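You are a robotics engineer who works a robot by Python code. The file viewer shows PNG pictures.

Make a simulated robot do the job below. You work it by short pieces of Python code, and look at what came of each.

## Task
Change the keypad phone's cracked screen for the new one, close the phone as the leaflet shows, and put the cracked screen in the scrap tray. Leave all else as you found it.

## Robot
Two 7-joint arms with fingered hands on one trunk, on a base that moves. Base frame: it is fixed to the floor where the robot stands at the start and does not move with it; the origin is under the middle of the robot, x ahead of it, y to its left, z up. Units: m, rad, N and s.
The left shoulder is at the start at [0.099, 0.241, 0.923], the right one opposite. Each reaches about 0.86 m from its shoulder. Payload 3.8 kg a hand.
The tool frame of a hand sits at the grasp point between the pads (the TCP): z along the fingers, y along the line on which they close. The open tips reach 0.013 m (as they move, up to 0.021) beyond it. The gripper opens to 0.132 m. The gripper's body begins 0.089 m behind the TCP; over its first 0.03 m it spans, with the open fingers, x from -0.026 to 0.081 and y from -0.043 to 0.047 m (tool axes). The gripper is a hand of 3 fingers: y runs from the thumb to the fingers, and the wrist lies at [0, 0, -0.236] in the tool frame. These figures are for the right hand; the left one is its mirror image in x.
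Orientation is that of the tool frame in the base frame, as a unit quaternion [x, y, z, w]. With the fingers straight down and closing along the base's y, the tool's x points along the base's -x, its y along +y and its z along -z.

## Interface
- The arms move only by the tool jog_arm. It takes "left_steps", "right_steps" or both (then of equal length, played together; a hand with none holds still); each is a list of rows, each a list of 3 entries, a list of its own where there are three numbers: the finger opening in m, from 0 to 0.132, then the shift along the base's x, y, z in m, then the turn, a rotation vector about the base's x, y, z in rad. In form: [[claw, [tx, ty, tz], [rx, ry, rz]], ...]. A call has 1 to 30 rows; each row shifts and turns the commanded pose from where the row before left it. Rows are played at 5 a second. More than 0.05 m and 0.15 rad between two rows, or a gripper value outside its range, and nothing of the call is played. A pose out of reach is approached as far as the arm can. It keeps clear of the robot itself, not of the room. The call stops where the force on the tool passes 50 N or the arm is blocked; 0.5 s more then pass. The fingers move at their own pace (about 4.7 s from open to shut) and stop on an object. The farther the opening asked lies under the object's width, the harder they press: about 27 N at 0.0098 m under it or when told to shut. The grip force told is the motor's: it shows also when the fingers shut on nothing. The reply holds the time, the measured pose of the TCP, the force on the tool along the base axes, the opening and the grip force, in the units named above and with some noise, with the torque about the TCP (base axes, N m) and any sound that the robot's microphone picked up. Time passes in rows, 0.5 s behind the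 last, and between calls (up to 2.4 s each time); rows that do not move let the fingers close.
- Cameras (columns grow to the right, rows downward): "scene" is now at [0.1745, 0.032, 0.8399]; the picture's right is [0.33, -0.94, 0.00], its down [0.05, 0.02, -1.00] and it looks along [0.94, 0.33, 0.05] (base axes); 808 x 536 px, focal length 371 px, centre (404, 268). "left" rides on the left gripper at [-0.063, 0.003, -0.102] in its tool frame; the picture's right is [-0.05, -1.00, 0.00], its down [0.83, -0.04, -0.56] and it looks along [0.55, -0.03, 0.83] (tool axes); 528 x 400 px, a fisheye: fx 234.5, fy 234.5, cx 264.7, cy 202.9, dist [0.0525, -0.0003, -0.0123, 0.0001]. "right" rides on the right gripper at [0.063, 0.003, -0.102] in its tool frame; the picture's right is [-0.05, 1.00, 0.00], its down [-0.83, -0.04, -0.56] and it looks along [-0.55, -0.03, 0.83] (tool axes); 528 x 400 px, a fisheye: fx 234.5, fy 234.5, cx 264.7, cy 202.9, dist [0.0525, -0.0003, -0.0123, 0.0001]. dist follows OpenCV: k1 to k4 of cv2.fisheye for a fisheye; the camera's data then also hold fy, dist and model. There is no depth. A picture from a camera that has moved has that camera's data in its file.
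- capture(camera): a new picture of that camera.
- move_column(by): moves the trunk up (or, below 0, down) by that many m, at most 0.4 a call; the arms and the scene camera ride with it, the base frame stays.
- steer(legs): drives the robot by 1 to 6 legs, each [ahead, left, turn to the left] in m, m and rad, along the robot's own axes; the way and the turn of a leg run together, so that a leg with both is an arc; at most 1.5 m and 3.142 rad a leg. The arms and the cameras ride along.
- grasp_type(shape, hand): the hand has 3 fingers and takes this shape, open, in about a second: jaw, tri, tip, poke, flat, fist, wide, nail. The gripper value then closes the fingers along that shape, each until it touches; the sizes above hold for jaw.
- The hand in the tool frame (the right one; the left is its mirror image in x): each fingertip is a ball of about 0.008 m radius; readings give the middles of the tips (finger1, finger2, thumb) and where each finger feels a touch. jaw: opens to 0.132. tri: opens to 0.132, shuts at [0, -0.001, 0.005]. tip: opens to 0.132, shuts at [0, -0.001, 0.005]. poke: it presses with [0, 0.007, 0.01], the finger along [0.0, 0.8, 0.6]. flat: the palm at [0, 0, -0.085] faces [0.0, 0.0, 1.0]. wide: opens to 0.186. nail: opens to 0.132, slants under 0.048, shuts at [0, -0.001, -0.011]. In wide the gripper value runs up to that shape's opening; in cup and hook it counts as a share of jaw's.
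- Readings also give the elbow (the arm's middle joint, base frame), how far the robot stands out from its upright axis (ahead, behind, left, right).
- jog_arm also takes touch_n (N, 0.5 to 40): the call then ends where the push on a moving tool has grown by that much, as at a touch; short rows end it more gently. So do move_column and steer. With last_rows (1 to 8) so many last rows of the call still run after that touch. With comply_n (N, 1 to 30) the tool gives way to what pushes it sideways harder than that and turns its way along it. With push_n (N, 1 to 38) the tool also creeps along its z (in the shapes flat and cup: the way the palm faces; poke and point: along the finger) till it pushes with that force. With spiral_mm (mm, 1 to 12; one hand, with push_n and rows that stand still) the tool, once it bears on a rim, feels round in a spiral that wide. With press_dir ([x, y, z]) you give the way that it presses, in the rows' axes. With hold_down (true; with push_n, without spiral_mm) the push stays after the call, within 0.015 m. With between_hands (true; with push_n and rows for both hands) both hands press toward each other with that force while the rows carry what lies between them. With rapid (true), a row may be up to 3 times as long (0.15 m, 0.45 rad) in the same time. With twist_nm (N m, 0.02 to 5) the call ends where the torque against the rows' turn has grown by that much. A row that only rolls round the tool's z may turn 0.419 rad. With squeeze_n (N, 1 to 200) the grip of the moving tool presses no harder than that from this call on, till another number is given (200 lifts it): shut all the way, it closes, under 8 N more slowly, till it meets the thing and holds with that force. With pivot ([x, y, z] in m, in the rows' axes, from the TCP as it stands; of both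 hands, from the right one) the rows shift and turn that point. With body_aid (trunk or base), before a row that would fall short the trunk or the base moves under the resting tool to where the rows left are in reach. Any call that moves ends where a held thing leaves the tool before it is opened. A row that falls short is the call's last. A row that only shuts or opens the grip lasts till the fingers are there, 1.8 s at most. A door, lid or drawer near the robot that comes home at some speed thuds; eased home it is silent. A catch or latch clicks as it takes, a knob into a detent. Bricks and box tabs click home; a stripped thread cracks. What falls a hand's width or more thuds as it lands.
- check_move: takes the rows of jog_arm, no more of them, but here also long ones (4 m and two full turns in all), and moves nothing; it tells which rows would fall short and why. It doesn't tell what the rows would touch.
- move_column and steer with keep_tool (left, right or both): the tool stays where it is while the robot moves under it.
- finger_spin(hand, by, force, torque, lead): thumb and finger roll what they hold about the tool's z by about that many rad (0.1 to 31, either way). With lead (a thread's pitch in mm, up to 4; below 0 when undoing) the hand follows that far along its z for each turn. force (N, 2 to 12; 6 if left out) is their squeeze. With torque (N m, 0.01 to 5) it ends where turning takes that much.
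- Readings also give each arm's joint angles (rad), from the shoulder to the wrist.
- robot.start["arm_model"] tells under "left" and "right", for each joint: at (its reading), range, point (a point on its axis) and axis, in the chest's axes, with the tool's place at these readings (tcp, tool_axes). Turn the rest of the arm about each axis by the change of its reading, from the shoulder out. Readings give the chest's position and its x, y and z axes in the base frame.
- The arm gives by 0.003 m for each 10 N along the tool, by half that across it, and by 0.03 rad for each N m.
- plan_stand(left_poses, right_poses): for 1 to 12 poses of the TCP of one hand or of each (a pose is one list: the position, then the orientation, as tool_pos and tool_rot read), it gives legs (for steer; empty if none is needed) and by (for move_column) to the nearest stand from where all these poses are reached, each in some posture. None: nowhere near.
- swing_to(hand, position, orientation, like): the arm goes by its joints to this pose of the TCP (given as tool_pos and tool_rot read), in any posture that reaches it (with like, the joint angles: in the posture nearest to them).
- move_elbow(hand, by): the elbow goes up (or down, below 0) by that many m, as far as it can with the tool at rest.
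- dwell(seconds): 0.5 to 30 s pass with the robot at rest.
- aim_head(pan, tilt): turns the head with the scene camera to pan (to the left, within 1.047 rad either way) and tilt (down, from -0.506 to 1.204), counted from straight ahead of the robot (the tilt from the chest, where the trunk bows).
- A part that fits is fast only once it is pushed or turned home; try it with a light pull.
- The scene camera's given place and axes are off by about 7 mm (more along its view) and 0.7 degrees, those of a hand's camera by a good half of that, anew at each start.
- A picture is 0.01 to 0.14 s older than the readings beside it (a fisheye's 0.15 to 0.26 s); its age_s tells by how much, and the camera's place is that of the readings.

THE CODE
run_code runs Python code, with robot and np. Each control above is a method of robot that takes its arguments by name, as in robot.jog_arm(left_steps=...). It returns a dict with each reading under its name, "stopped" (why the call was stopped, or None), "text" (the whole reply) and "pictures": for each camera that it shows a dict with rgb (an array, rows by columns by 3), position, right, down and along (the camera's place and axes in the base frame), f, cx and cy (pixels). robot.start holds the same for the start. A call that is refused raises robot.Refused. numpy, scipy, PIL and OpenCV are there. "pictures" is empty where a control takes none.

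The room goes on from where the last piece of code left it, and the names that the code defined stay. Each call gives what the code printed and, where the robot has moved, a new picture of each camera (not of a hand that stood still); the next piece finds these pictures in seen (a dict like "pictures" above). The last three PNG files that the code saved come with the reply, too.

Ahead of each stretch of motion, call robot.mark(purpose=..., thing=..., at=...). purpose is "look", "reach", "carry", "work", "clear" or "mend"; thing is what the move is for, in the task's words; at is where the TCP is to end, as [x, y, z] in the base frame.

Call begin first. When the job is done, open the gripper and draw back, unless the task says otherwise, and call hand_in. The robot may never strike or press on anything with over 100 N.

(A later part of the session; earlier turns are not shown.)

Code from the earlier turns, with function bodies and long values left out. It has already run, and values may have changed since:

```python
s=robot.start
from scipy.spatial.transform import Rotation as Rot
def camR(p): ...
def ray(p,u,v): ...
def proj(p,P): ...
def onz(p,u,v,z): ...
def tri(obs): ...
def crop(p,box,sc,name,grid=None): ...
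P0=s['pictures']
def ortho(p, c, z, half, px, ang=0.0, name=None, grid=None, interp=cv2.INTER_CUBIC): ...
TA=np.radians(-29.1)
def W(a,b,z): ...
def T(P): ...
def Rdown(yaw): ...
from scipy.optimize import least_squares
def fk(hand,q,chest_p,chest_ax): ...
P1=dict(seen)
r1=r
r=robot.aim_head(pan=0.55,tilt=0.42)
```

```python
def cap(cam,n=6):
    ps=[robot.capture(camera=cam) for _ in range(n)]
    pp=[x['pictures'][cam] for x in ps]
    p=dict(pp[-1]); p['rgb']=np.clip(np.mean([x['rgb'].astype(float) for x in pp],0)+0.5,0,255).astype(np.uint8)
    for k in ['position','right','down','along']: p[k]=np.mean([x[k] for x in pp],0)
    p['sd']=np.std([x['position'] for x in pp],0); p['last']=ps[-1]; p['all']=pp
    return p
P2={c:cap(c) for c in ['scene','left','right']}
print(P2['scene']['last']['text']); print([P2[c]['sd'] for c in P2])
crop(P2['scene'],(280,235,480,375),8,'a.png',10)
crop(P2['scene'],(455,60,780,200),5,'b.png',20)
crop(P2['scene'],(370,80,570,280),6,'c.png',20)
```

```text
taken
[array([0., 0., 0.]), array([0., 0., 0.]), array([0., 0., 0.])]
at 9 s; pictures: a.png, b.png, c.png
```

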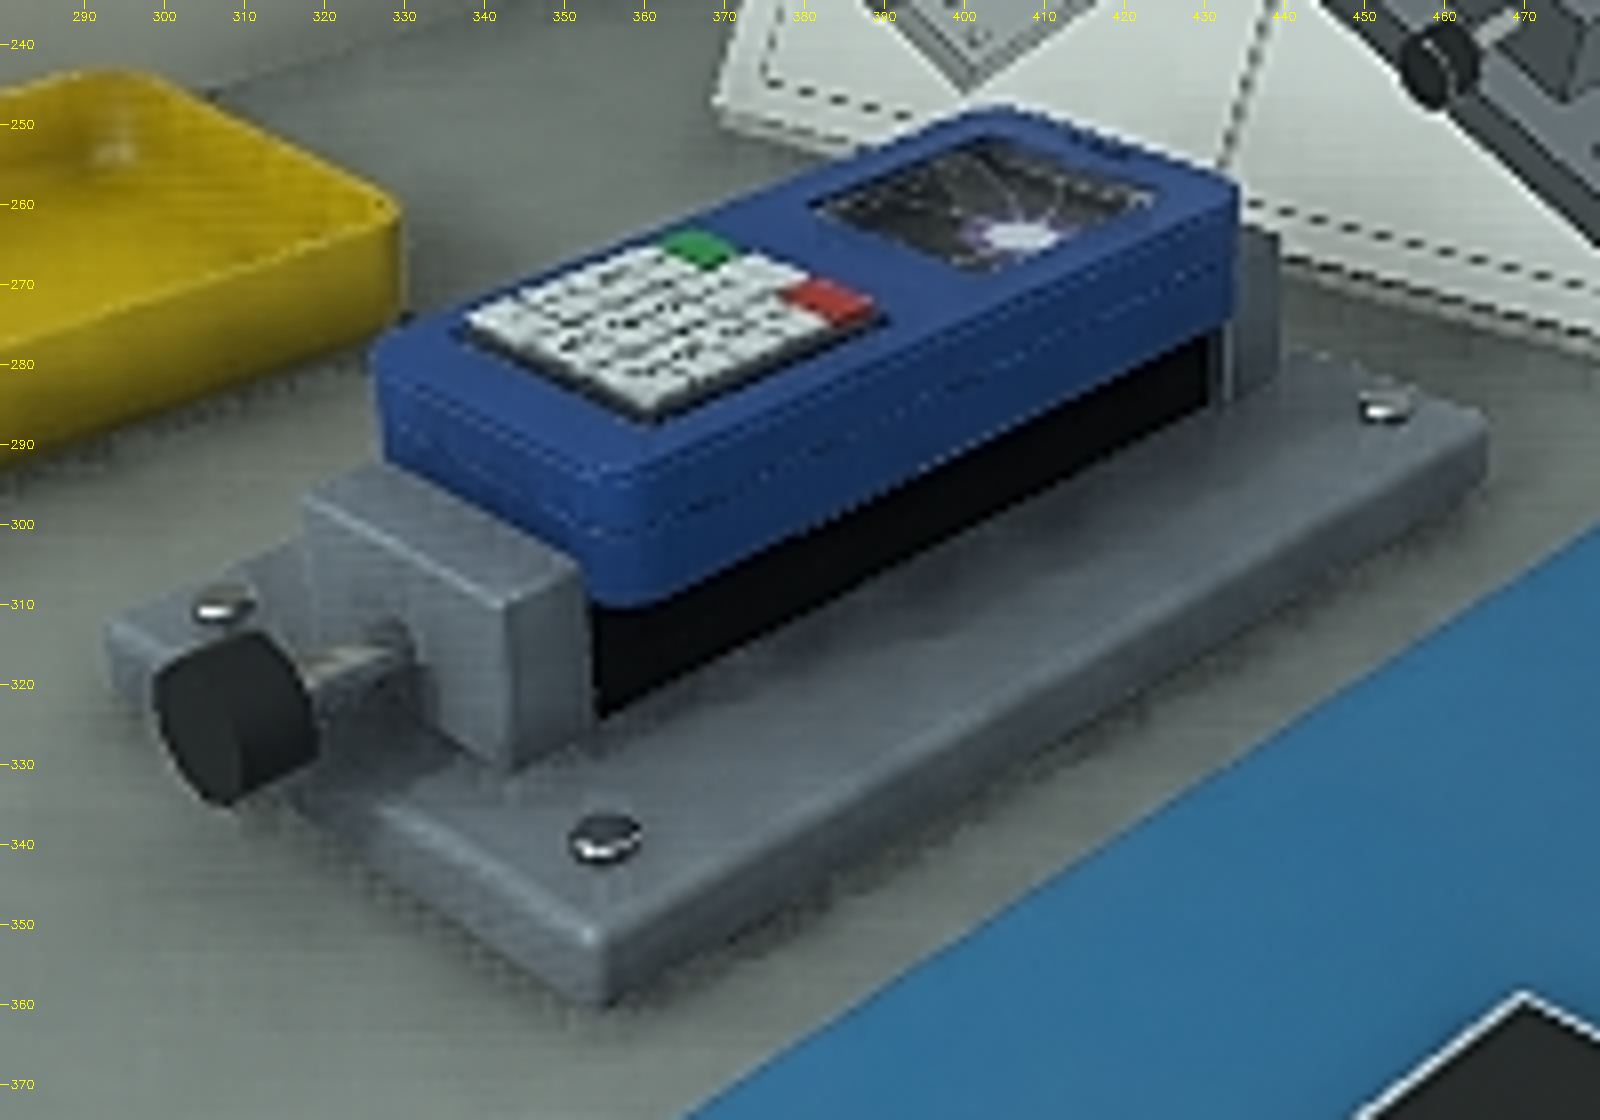

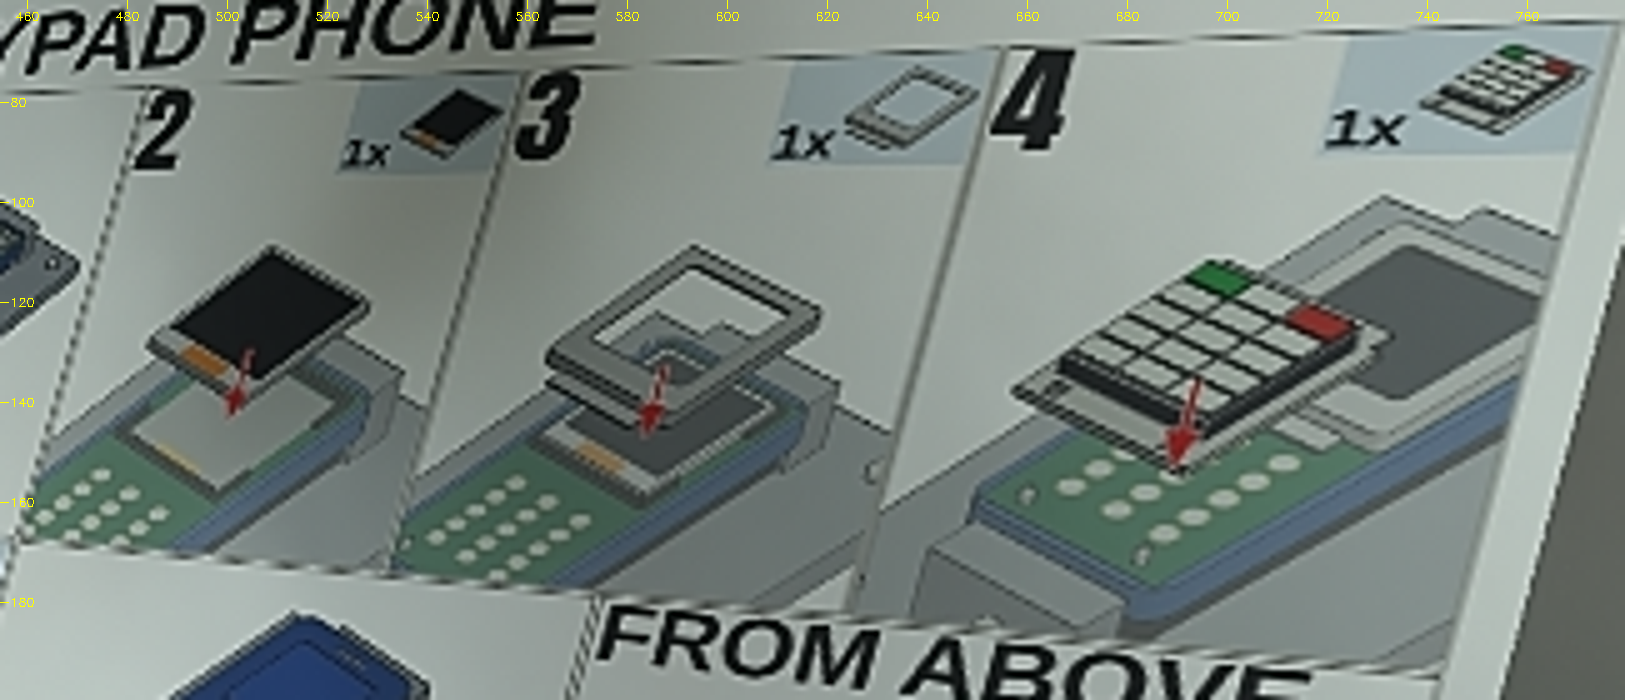

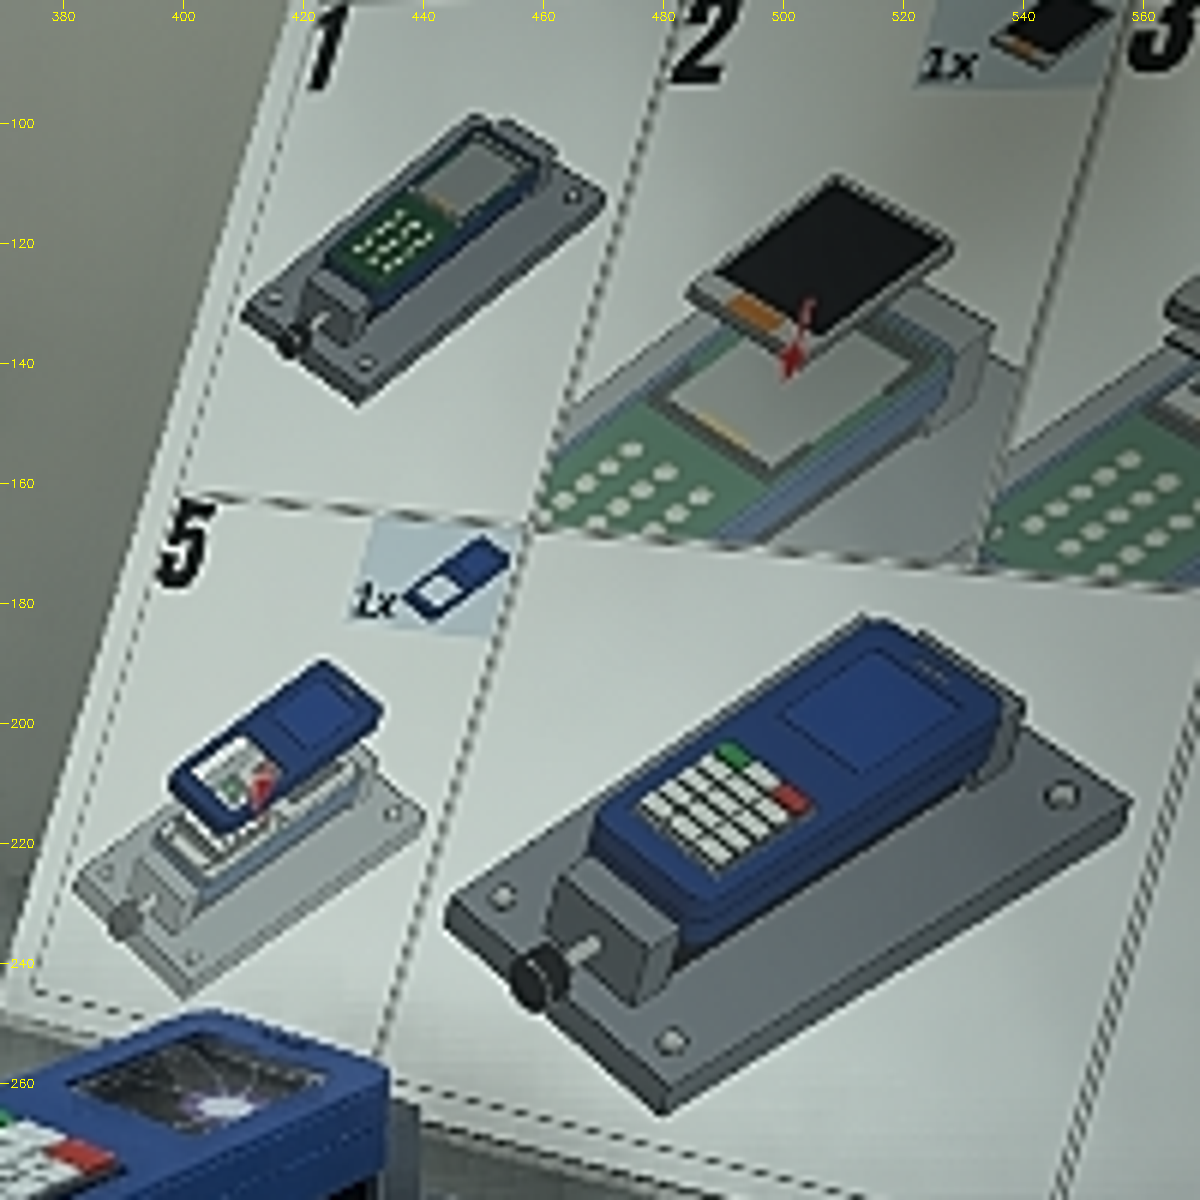

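```python
crop(P2['left'],(270,0,445,145),8,'a.png',10)
crop(P2['right'],(255,20,430,170),8,'b.png',10)
crop(P2['scene'],(420,275,700,425),6,'c.png',10)
```

```text
at 9 s; pictures: a.png, b.png, c.png
```

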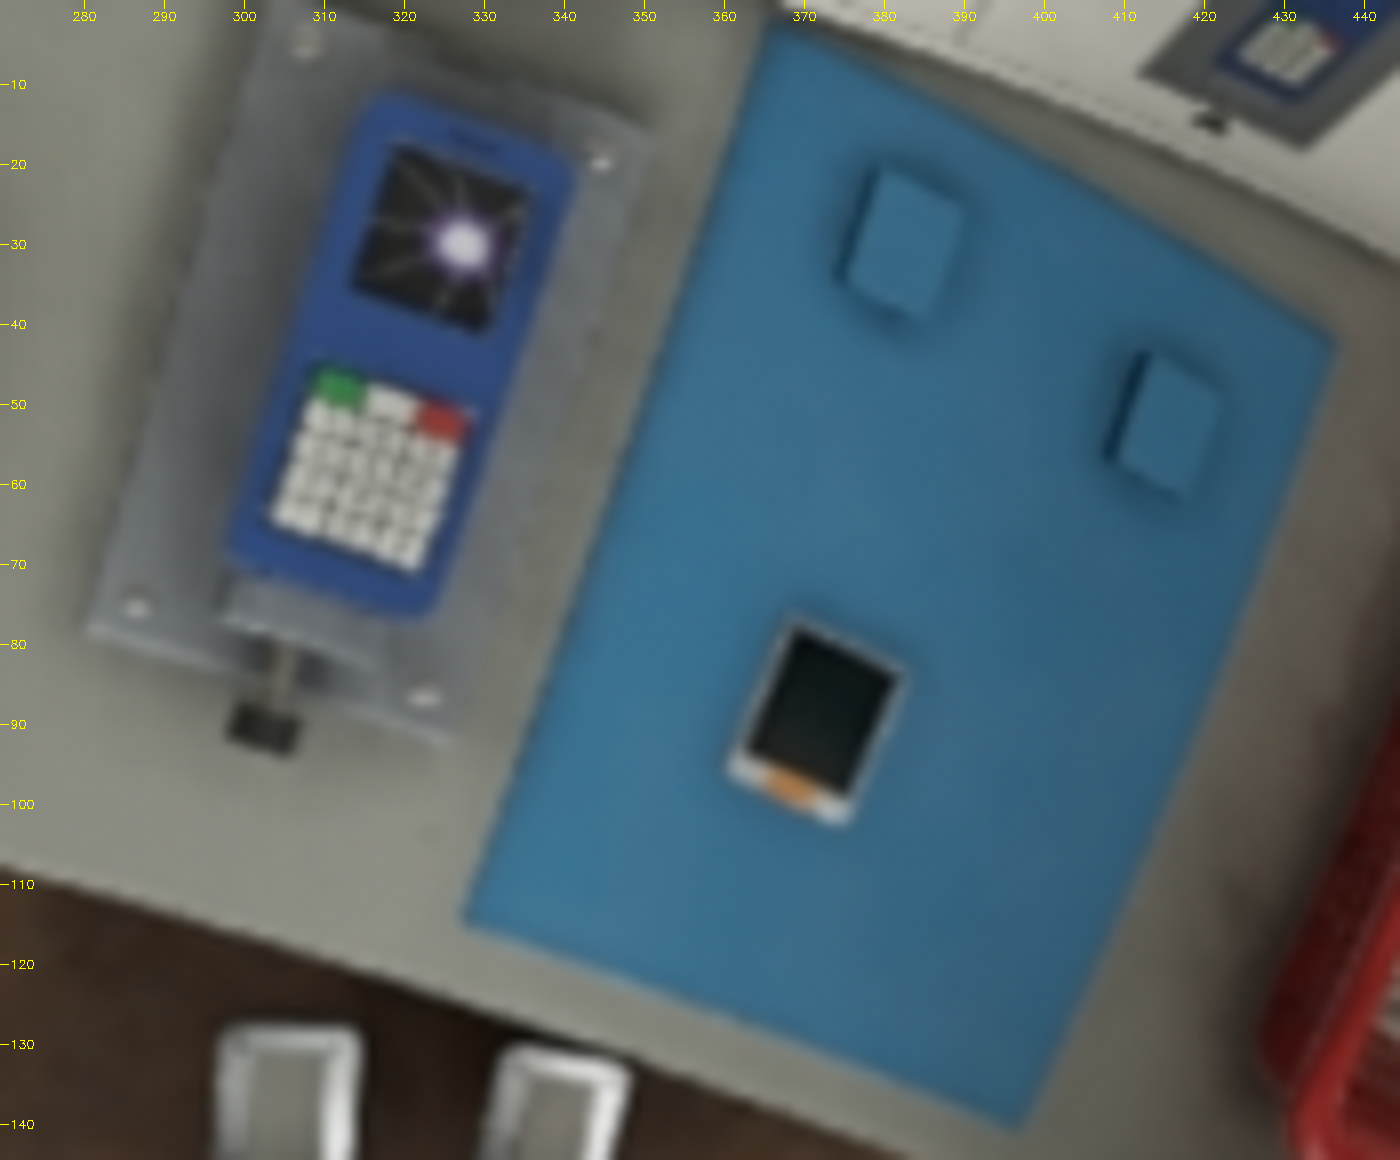

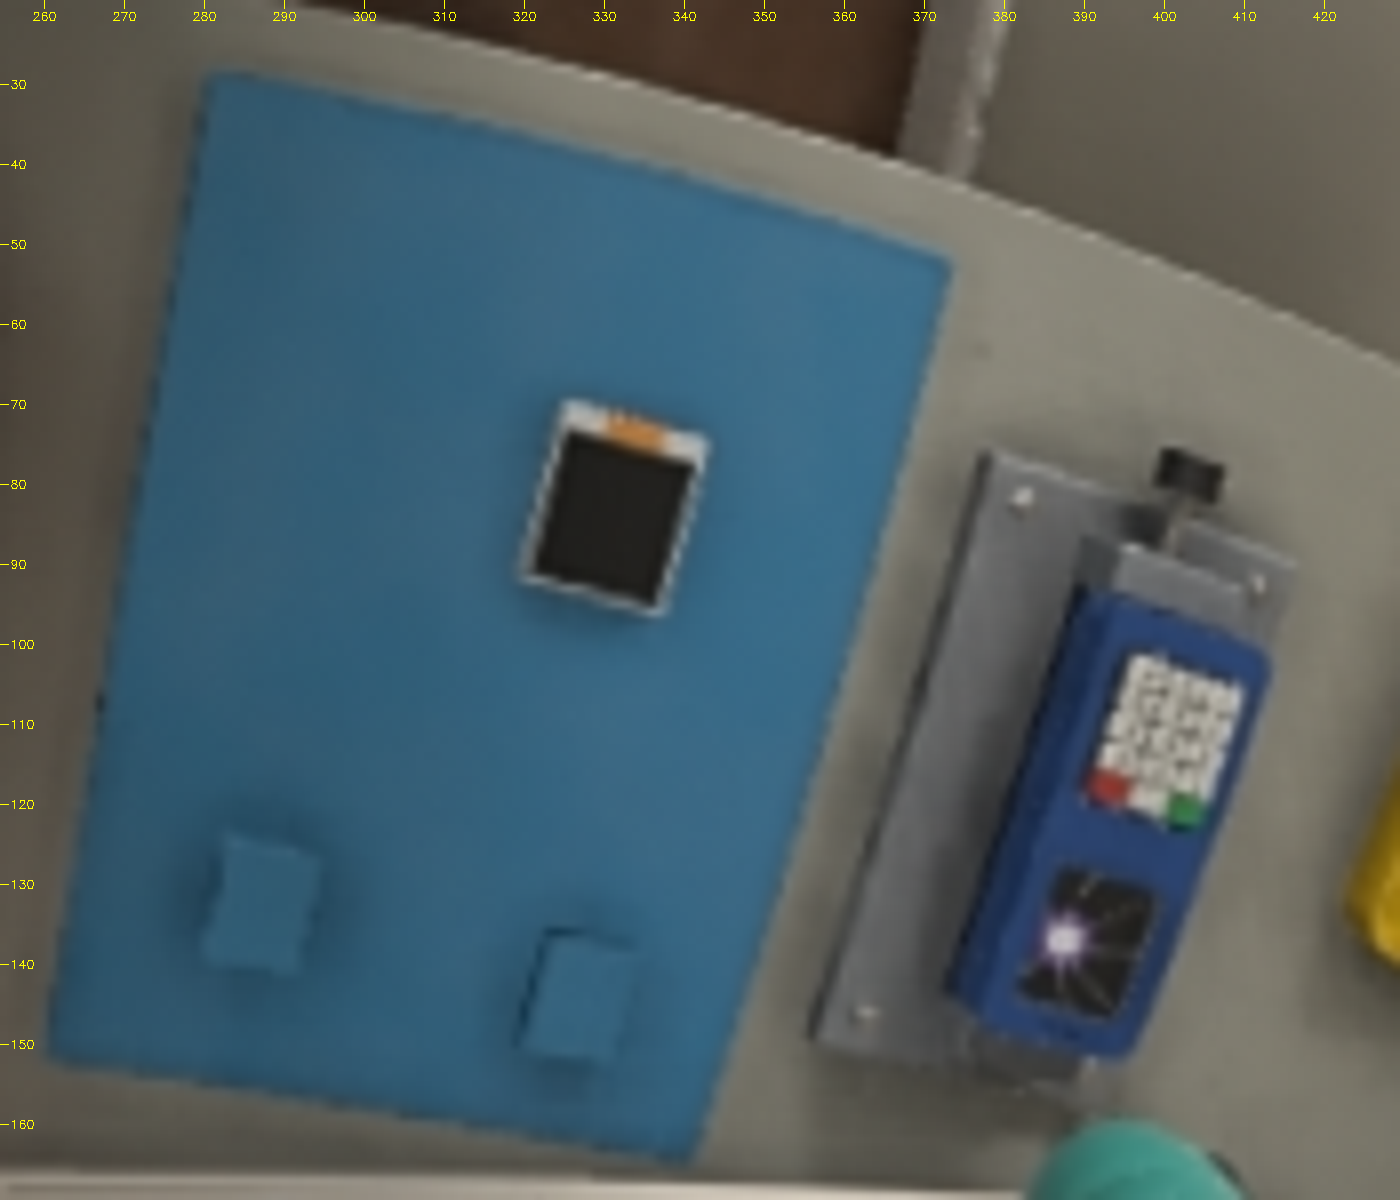

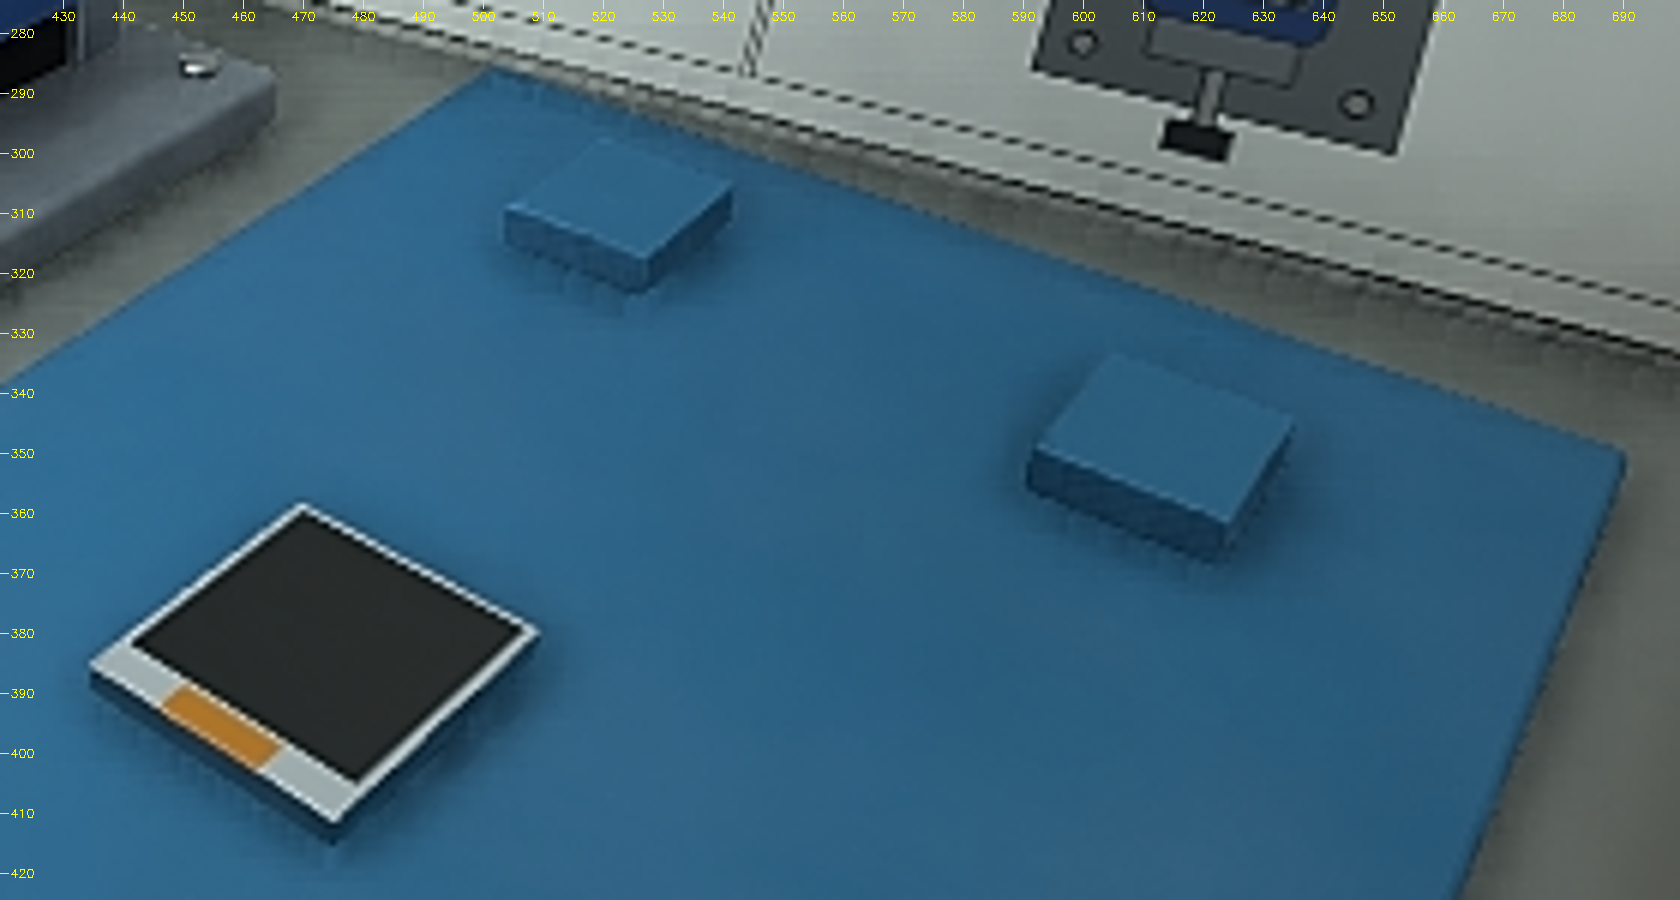

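```python
VIEWS={}; OBS=[]
def addv(name,p,cam): VIEWS[name]=(p,cam)
def addo(name,box,sc,d,sig=0.5):
    for k,(X,Y) in d.items(): OBS.append((name,k,box[0]+X/sc-0.5,box[1]+Y/sc-0.5,sig))
addv('s2',P2['scene'],'scene'); addv('l2',P2['left'],'left'); addv('r2',P2['right'],'right')
addo('s2',(280,235),8,dict(green=(698,248),red=(827,302),crack=(1019,235),scNL=(224,603),scNR=(605,836),scFR=(1385,405),wNL=(808,206),wNR=(985,277),wFR=(1168,192),wFL=(990,135)))
addo('s2',(420,275),6,dict(nFL=(302,502),nFR=(541,631),nNR=(335,824),nNL=(88,663),orange=(222,727),mFL=(493,68),mFR=(1625,453),r1NL=(503,209),r1NR=(646,258),r1FR=(736,184),r1FL=(603,137),r2NL=(1028,447),r2NR=(1226,524),r2FR=(1297,423),r2FL=(1113,352)))
addo('s2',(0,0),1,dict(mNL=(327.5,401)),1)
addo('l2',(270,0),8,dict(green=(338,386),red=(441,419),crack=(463,244),scNL=(136,608),scNR=(424,696),scFR=(600,160),nFL=(792,614),nFR=(909,668),nNR=(846,829),nNL=(724,773),orange=(790,788),mNL=(461,919),mNR=(1020,1132),mFR=(1337,340),mFL=(768,18),wNL=(350,288),wNR=(487,338),wFR=(535,185),wFL=(396,143)))
addo('l2',(270,0),8,dict(r1NL=(845,283),r1NR=(922,322),r1FR=(964,205),r1FL=(884,165),r2NL=(1113,460),r2NR=(1184,499),r2FR=(1222,388),r2FL=(1152,349)),0.8)
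addo('r2',(255,20),8,dict(green=(1184,809),red=(1108,789),crack=(1064,939),scNL=(1258,582),scNR=(1022,497),scFR=(867,1012),nFL=(664,616),nFR=(518,581),nNR=(563,399),nNL=(710,437),orange=(636,433),mNL=(953,260),mNR=(207,70),mFR=(48,1058),mFL=(692,1165),wNL=(1163,884),wNR=(1060,863),wFR=(1016,1000),wFL=(1116,1021)))
def corr(p,c,e=None):
    R=camR(p); U,_,Vt=np.linalg.svd(R); R=U@Vt
    q=dict(p); pos=p['position']+R@c[:3]; R=R@Rot.from_rotvec(c[3:6]).as_matrix()
    if e is not None: pos=pos+e[:3]; R=Rot.from_rotvec(e[3:]).as_matrix()@R
    q['position']=pos; q['right'],q['down'],q['along']=R.T; return q
EXTRA=[]
def BA(verbose=True):
    global CAL,PT,VC
    cnt={}
    for o in OBS: cnt[o[1]]=cnt.get(o[1],0)+1
    names=[k for k in cnt if cnt[k]>1]; vn=list(VIEWS); cams=['scene','left','right']
    X0=[tri([(VIEWS[o[0]][0],o[2],o[3]) for o in OBS if o[1]==k])[0] for k in names]
    x0=np.concatenate([np.zeros(18+6*len(vn)),np.ravel(X0)])
    byv={v:[o for o in OBS if o[0]==v and o[1] in names] for v in vn}
    def un(x): return {c:x[6*i:6*i+6] for i,c in enumerate(cams)},{v:x[18+6*i:24+6*i] for i,v in enumerate(vn)},dict(zip(names,x[18+6*len(vn):].reshape(-1,3)))
    def f(x):
        C,E,X=un(x); res=[]
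        res.append(C['scene']/[.005,.005,.008,.01,.01,.01])
        for c in cams[1:]: res.append(C[c]/[.003,.003,.004,.006,.006,.006])
        V={}
        for v in vn:
            res.append(E[v]/[.0004,.0004,.0004,.0015,.0015,.0015])
            p=corr(VIEWS[v][0],C[VIEWS[v][1]],E[v]); V[v]=p
            if byv[v]: res.append(((proj(p,np.array([X[o[1]] for o in byv[v]]))-np.array([o[2:4] for o in byv[v]]))/np.array([[o[4]] for o in byv[v]])).ravel())
        for g in EXTRA: res.append(np.ravel(g(C,V,X)))
        return np.concatenate(res)
    sol=least_squares(f,x0,loss='soft_l1',f_scale=1.5,x_scale=0.001)
    CAL,E,PT=un(sol.x); VC={v:corr(VIEWS[v][0],CAL[VIEWS[v][1]],E[v]) for v in vn}
    if verbose:
        print('rms',np.sqrt(np.mean(sol.fun**2))); print(CAL)
        for v in vn: print(v,E[v]*1000)
        for k in names: print(k,np.round(T(PT[k])*1000,1),[(o[0],)+tuple(np.round(proj(VC[o[0]],PT[k])-o[2:4],1).tolist()) for o in OBS if o[1]==k and np.abs(proj(VC[o[0]],PT[k])-o[2:4]).max()>0.8])
BA()
for uv in [(369,248),(717,337)]: print('leaflet bottom',T(onz(VC['s2'],*uv,0.822)))
print('leaflet top right',T(tri([(VC['s2'],799,34),(VC['r2'],249,309)])[0]))
for uv in [(204,267),(228,294),(331,261),(295,243)]: print('tray',T(onz(VC['s2'],*uv,0.842)))
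```

```text
rms 0.362157862343073
{'scene': array([ 0.003 ,  0.0013,  0.0053, -0.0067, -0.0076,  0.0052]), 'left': array([-0.0001,  0.0007, -0.0003,  0.002 ,  0.0011,  0.0032]), 'right': array([ 0.0005, -0.0003, -0.0008,  0.0006,  0.001 ,  0.0013])}
s2 [ 0.012  -0.0155 -0.0125  0.1233  0.1744  0.0935]
l2 [-0.0075  0.0036  0.0088 -0.188  -0.0798 -0.12  ]
r2 [-0.0045  0.0119  0.0037  0.1038  0.003  -0.0326]
green [563.5 628.5 869. ] []
red [564.2 604.3 868.7] []
crack [606.4 610.6 862.4] []
scNL [500.6 652.4 832.3] []
scNR [501.3 576.1 832.8] []
scFR [647.6 577.4 831.7] []
wNL [586.1 631.9 866.8] []
wNR [587.  598.9 866.2] []
wFR [625.3 599.9 866.2] []
wFL [623.3 632.5 866.4] []
nFL [556.4 489.7 826.7] []
nFR [556.3 451.6 826.1] []
nNR [508.6 452.  827.3] []
nNL [509.7 490.7 827. ] []
orange [512.9 471.6 826.6] []
mFL [706.6 545.9 819.8] []
mFR [707.5 355.4 821.3] []
r1NL [643.5 508.2 829.4] []
r1NR [645.2 482.7 829.6] []
r1FR [679.9 483.1 828.9] []
r1FL [678.8 508.1 829.4] []
r2NL [635.2 418.  829.9] []
r2NR [636.2 392.  829.7] []
r2FR [671.5 391.8 827.8] []
r2FL [670.2 417.3 829.1] []
mNL [446.6 544.1 820.5] []
mNR [447.3 353.2 821.7] []
leaflet bottom [0.6765 0.7572 0.822 ]
leaflet bottom [0.7474 0.3408 0.822 ]
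leaflet top right [0.8984 0.3664 1.0831]
tray [0.4623 0.8201 0.842 ]
tray [0.453  0.7278 0.842 ]
tray [0.5805 0.7196 0.842 ]
tray [0.5842 0.8113 0.842 ]
at 9 s; pictures: none, as the robot has not moved
```

```python
print(seen['left']['position'],P2['left']['position'],r['left_tool_pos'])
for rr,pp in [(s,P0),(r1,P1),(r,P2)]:
    for h in ['left','right']:
        R=Rot.from_quat(rr[h+'_tool_rot']).as_matrix()
        print(h,R.T@(pp[h]['position']-rr[h+'_tool_pos']),(R.T@camR(pp[h])).T.ravel())
def RL(yaw_deg=0.): return Rdown(TA+np.pi+np.radians(yaw_deg))
def smooth(n):
    t=np.linspace(0,1,n+1); return t*t*(3-2*t)
def mkrows(p0,pts,rv,g,n,ease=True,rad=0.02):
    # polyline with rounded corners, total turn rv spread on the way
    P=[np.array(p0,float)]+[np.array(p,float) for p in pts]; C=[P[0]]
    for i in range(1,len(P)-1):
        d0=P[i]-P[i-1]; d1=P[i+1]-P[i]; l0=np.linalg.norm(d0); l1=np.linalg.norm(d1)
        a=P[i]-d0/max(l0,1e-9)*min(rad,l0/2); b=P[i]+d1/max(l1,1e-9)*min(rad,l1/2)
        for t in np.linspace(0,1,12): C.append((1-t)**2*a+2*t*(1-t)*P[i]+t*t*b)
    C.append(P[-1]); C=np.array(C); L=np.r_[0,np.cumsum(np.linalg.norm(np.diff(C,axis=0),axis=1))]
    u=smooth(n) if ease else np.linspace(0,1,n+1)
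    Q=np.stack([np.interp(u*L[-1],L,C[:,k]) for k in range(3)],1) if L[-1]>1e-9 else np.tile(C[0],(n+1,1))
    return [[float(g),(Q[i+1]-Q[i]).tolist(),(np.array(rv,float)*(u[i+1]-u[i])).tolist()] for i in range(n)]
pl=np.array(r['left_tool_pos']); pr=np.array(r['right_tool_pos'])
yaw_tot=(TA+np.pi+np.radians(0.7))-(-0.296)
rowsL=mkrows(pl,[W(0.56,0.62,1.0)],[0,0,yaw_tot],0.075,30)
rowsR=mkrows(pr,[W(0.50,0.16,1.2)],[0,0,0],0.132,30)
print(max(abs(x[2][2]) for x in rowsL))
print(robot.check_move(left_steps=rowsL,right_steps=rowsR)['text'])
```

```text
[0.7892 0.3651 1.3205] [0.7892 0.3651 1.3205] [0.7276, 0.3793, 1.2199]
left [-0.0634  0.0029 -0.1023] [-0.0498 -0.9987 -0.0005  0.8301 -0.0412 -0.5562  0.5555 -0.0282  0.8311]
right [ 0.0621  0.0024 -0.1023] [-0.0522  0.9986  0.0025 -0.8312 -0.042  -0.5543 -0.5535 -0.0311  0.8322]
left [-0.0609  0.0043 -0.1011] [-0.0494 -0.9988 -0.0012  0.831  -0.0404 -0.5549  0.5542 -0.0284  0.832 ]
right [ 0.0622  0.0026 -0.1029] [-0.0513  0.9987  0.0012 -0.8314 -0.0421 -0.5541 -0.5533 -0.0295  0.8325]
left [-0.0631  0.0043 -0.1006] [-0.0539 -0.9985 -0.001   0.8306 -0.0444 -0.5551  0.5542 -0.0309  0.8318]
right [ 0.063   0.0026 -0.1029] [-0.0514  0.9986 -0.0016 -0.8308 -0.0437 -0.5548 -0.5542 -0.0271  0.8319]
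0.1468780373644277
every row is in reach
left fingertips at the last pose, as now bent (base frame): [[0.745, 0.21, 0.994], [0.766, 0.199, 0.994], [0.826, 0.336, 0.995]]
right fingertips at the last pose, as now bent (base frame): [[0.524, -0.029, 1.196], [0.547, -0.036, 1.196], [0.492, -0.175, 1.197]]
at 9 s; pictures: scene
```

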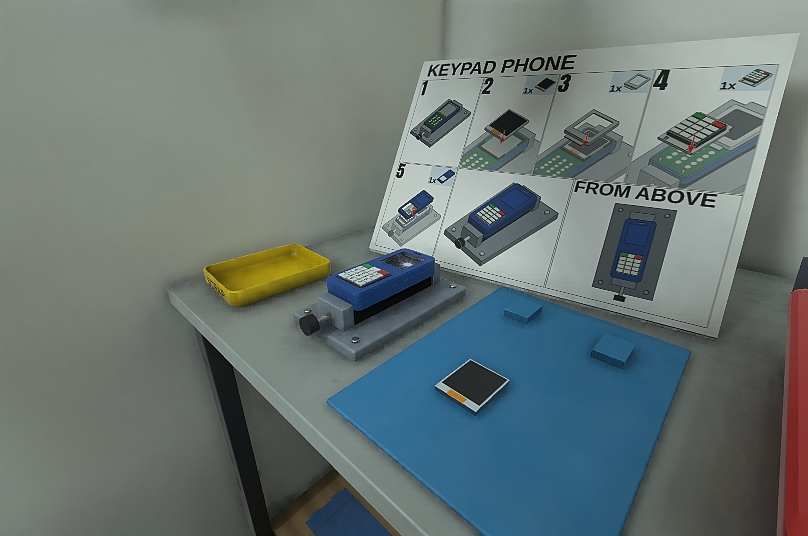

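```python
tgt=W(0.57,0.618,0.97)
rowsL=mkrows(pl,[tgt],[0,0,yaw_tot],0.07,30)
robot.mark(purpose="reach",thing="phone's front cover",at=tgt.tolist())
r=robot.jog_arm(left_steps=rowsL,right_steps=rowsR)
print(r['text']); print(T(r['left_tool_pos']),T(r['left_elbow']))
```

```text
time_s: 15.0
left_tool_pos: [0.7981, 0.2627, 0.9688]
left_tool_rot: [0.97, -0.244, 0.0, -0.002]
left_wrist_force: [0.0, 0.5, 0.0]
left_torque: [0.01, -0.02, 0.01]
left_finger_gap: 0.0691
left_gripper_force: 0.1
left_shape: jaw
left_fingertips: [[-0.0123, 0.0433, 0.0055], [0.0115, 0.043, 0.0062], [0.0004, -0.0438, 0.0038]]
left_joint angles: [-1.023, 2.562, 1.229, 1.599, -1.162, 1.271, 2.08]
left_elbow: [0.6216, 0.4914, 1.2814]
right_tool_pos: [0.5158, -0.1031, 1.1999]
right_tool_rot: [0.148, 0.989, -0.001, 0.0]
right_wrist_force: [1.1, -0.9, 0.6]
right_torque: [0.01, -0.02, 0.0]
right_finger_gap: 0.1318
right_gripper_force: 0.1
right_shape: jaw
right_fingertips: [[0.0122, 0.0749, 0.0047], [-0.0124, 0.0733, 0.0044], [-0.0009, -0.0753, 0.005]]
right_joint angles: [2.295, 1.316, -1.206, 2.025, 2.29, -1.819, -0.229]
right_elbow: [0.3552, -0.3367, 1.3452]
left joints allow a turn about the tool's z of: [5.061, -0.873]
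right joints allow a turn about the tool's z of: [3.491, -2.793]
trunk travel left (down, up): [-0.452, 0.029]
robot x, y, heading: [0.2563, 0.1543, -0.298]
stands out: [0.536, 0.28, 0.508, 0.504]
chest position: [0.2653, 0.1501, 1.1571]
chest axes: [[0.9252, -0.2834, -0.2524], [0.2929, 0.9561, 0.0], [0.2414, -0.074, 0.9676]]
head pan, tilt: [0.548, 0.421]
[0.5696 0.6177 0.9688] [0.3042 0.7317 1.2814]
at 15 s; pictures: scene, right, left
```

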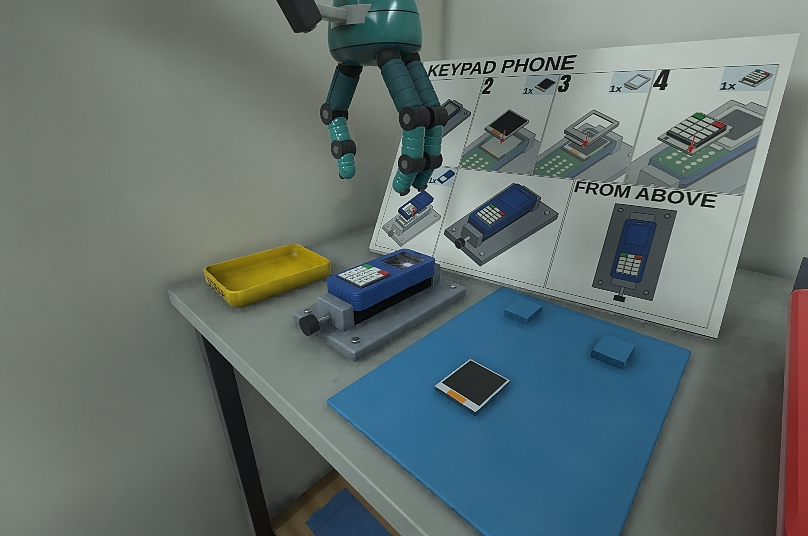

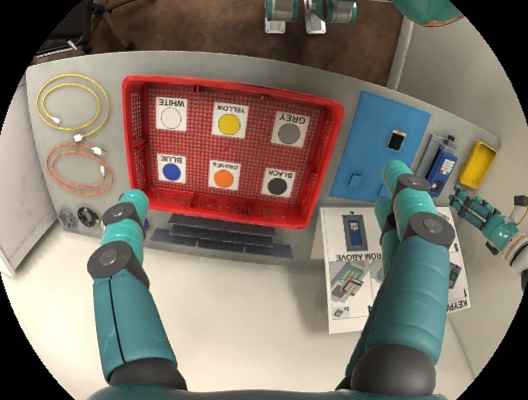

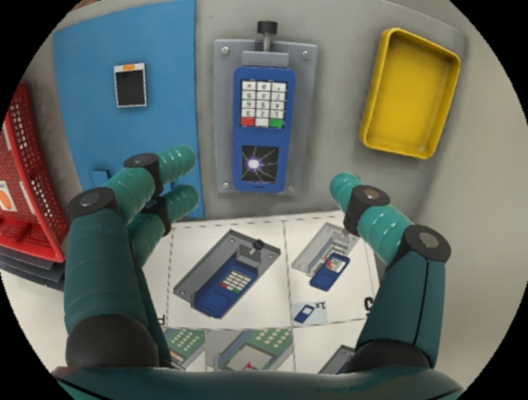

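```python
P3={c:cap(c) for c in ['scene','left']}; r3=r
crop(P3['left'],(195,10,335,205),7,'a.png',10)
crop(P3['left'],(85,45,215,230),7,'b.png',10)
crop(P3['scene'],(300,80,470,210),8,'c.png',10)
print(P3['scene']['position'],P2['scene']['position'],camR(P3['scene'])-camR(P2['scene']))
```

```text
[0.4565 0.1469 1.0331] [0.4565 0.1469 1.0329] [[ 0.0001 -0.0001 -0.0001]
 [ 0.      0.      0.0001]
 [ 0.      0.      0.    ]]
at 15 s; pictures: a.png, b.png, c.png
```

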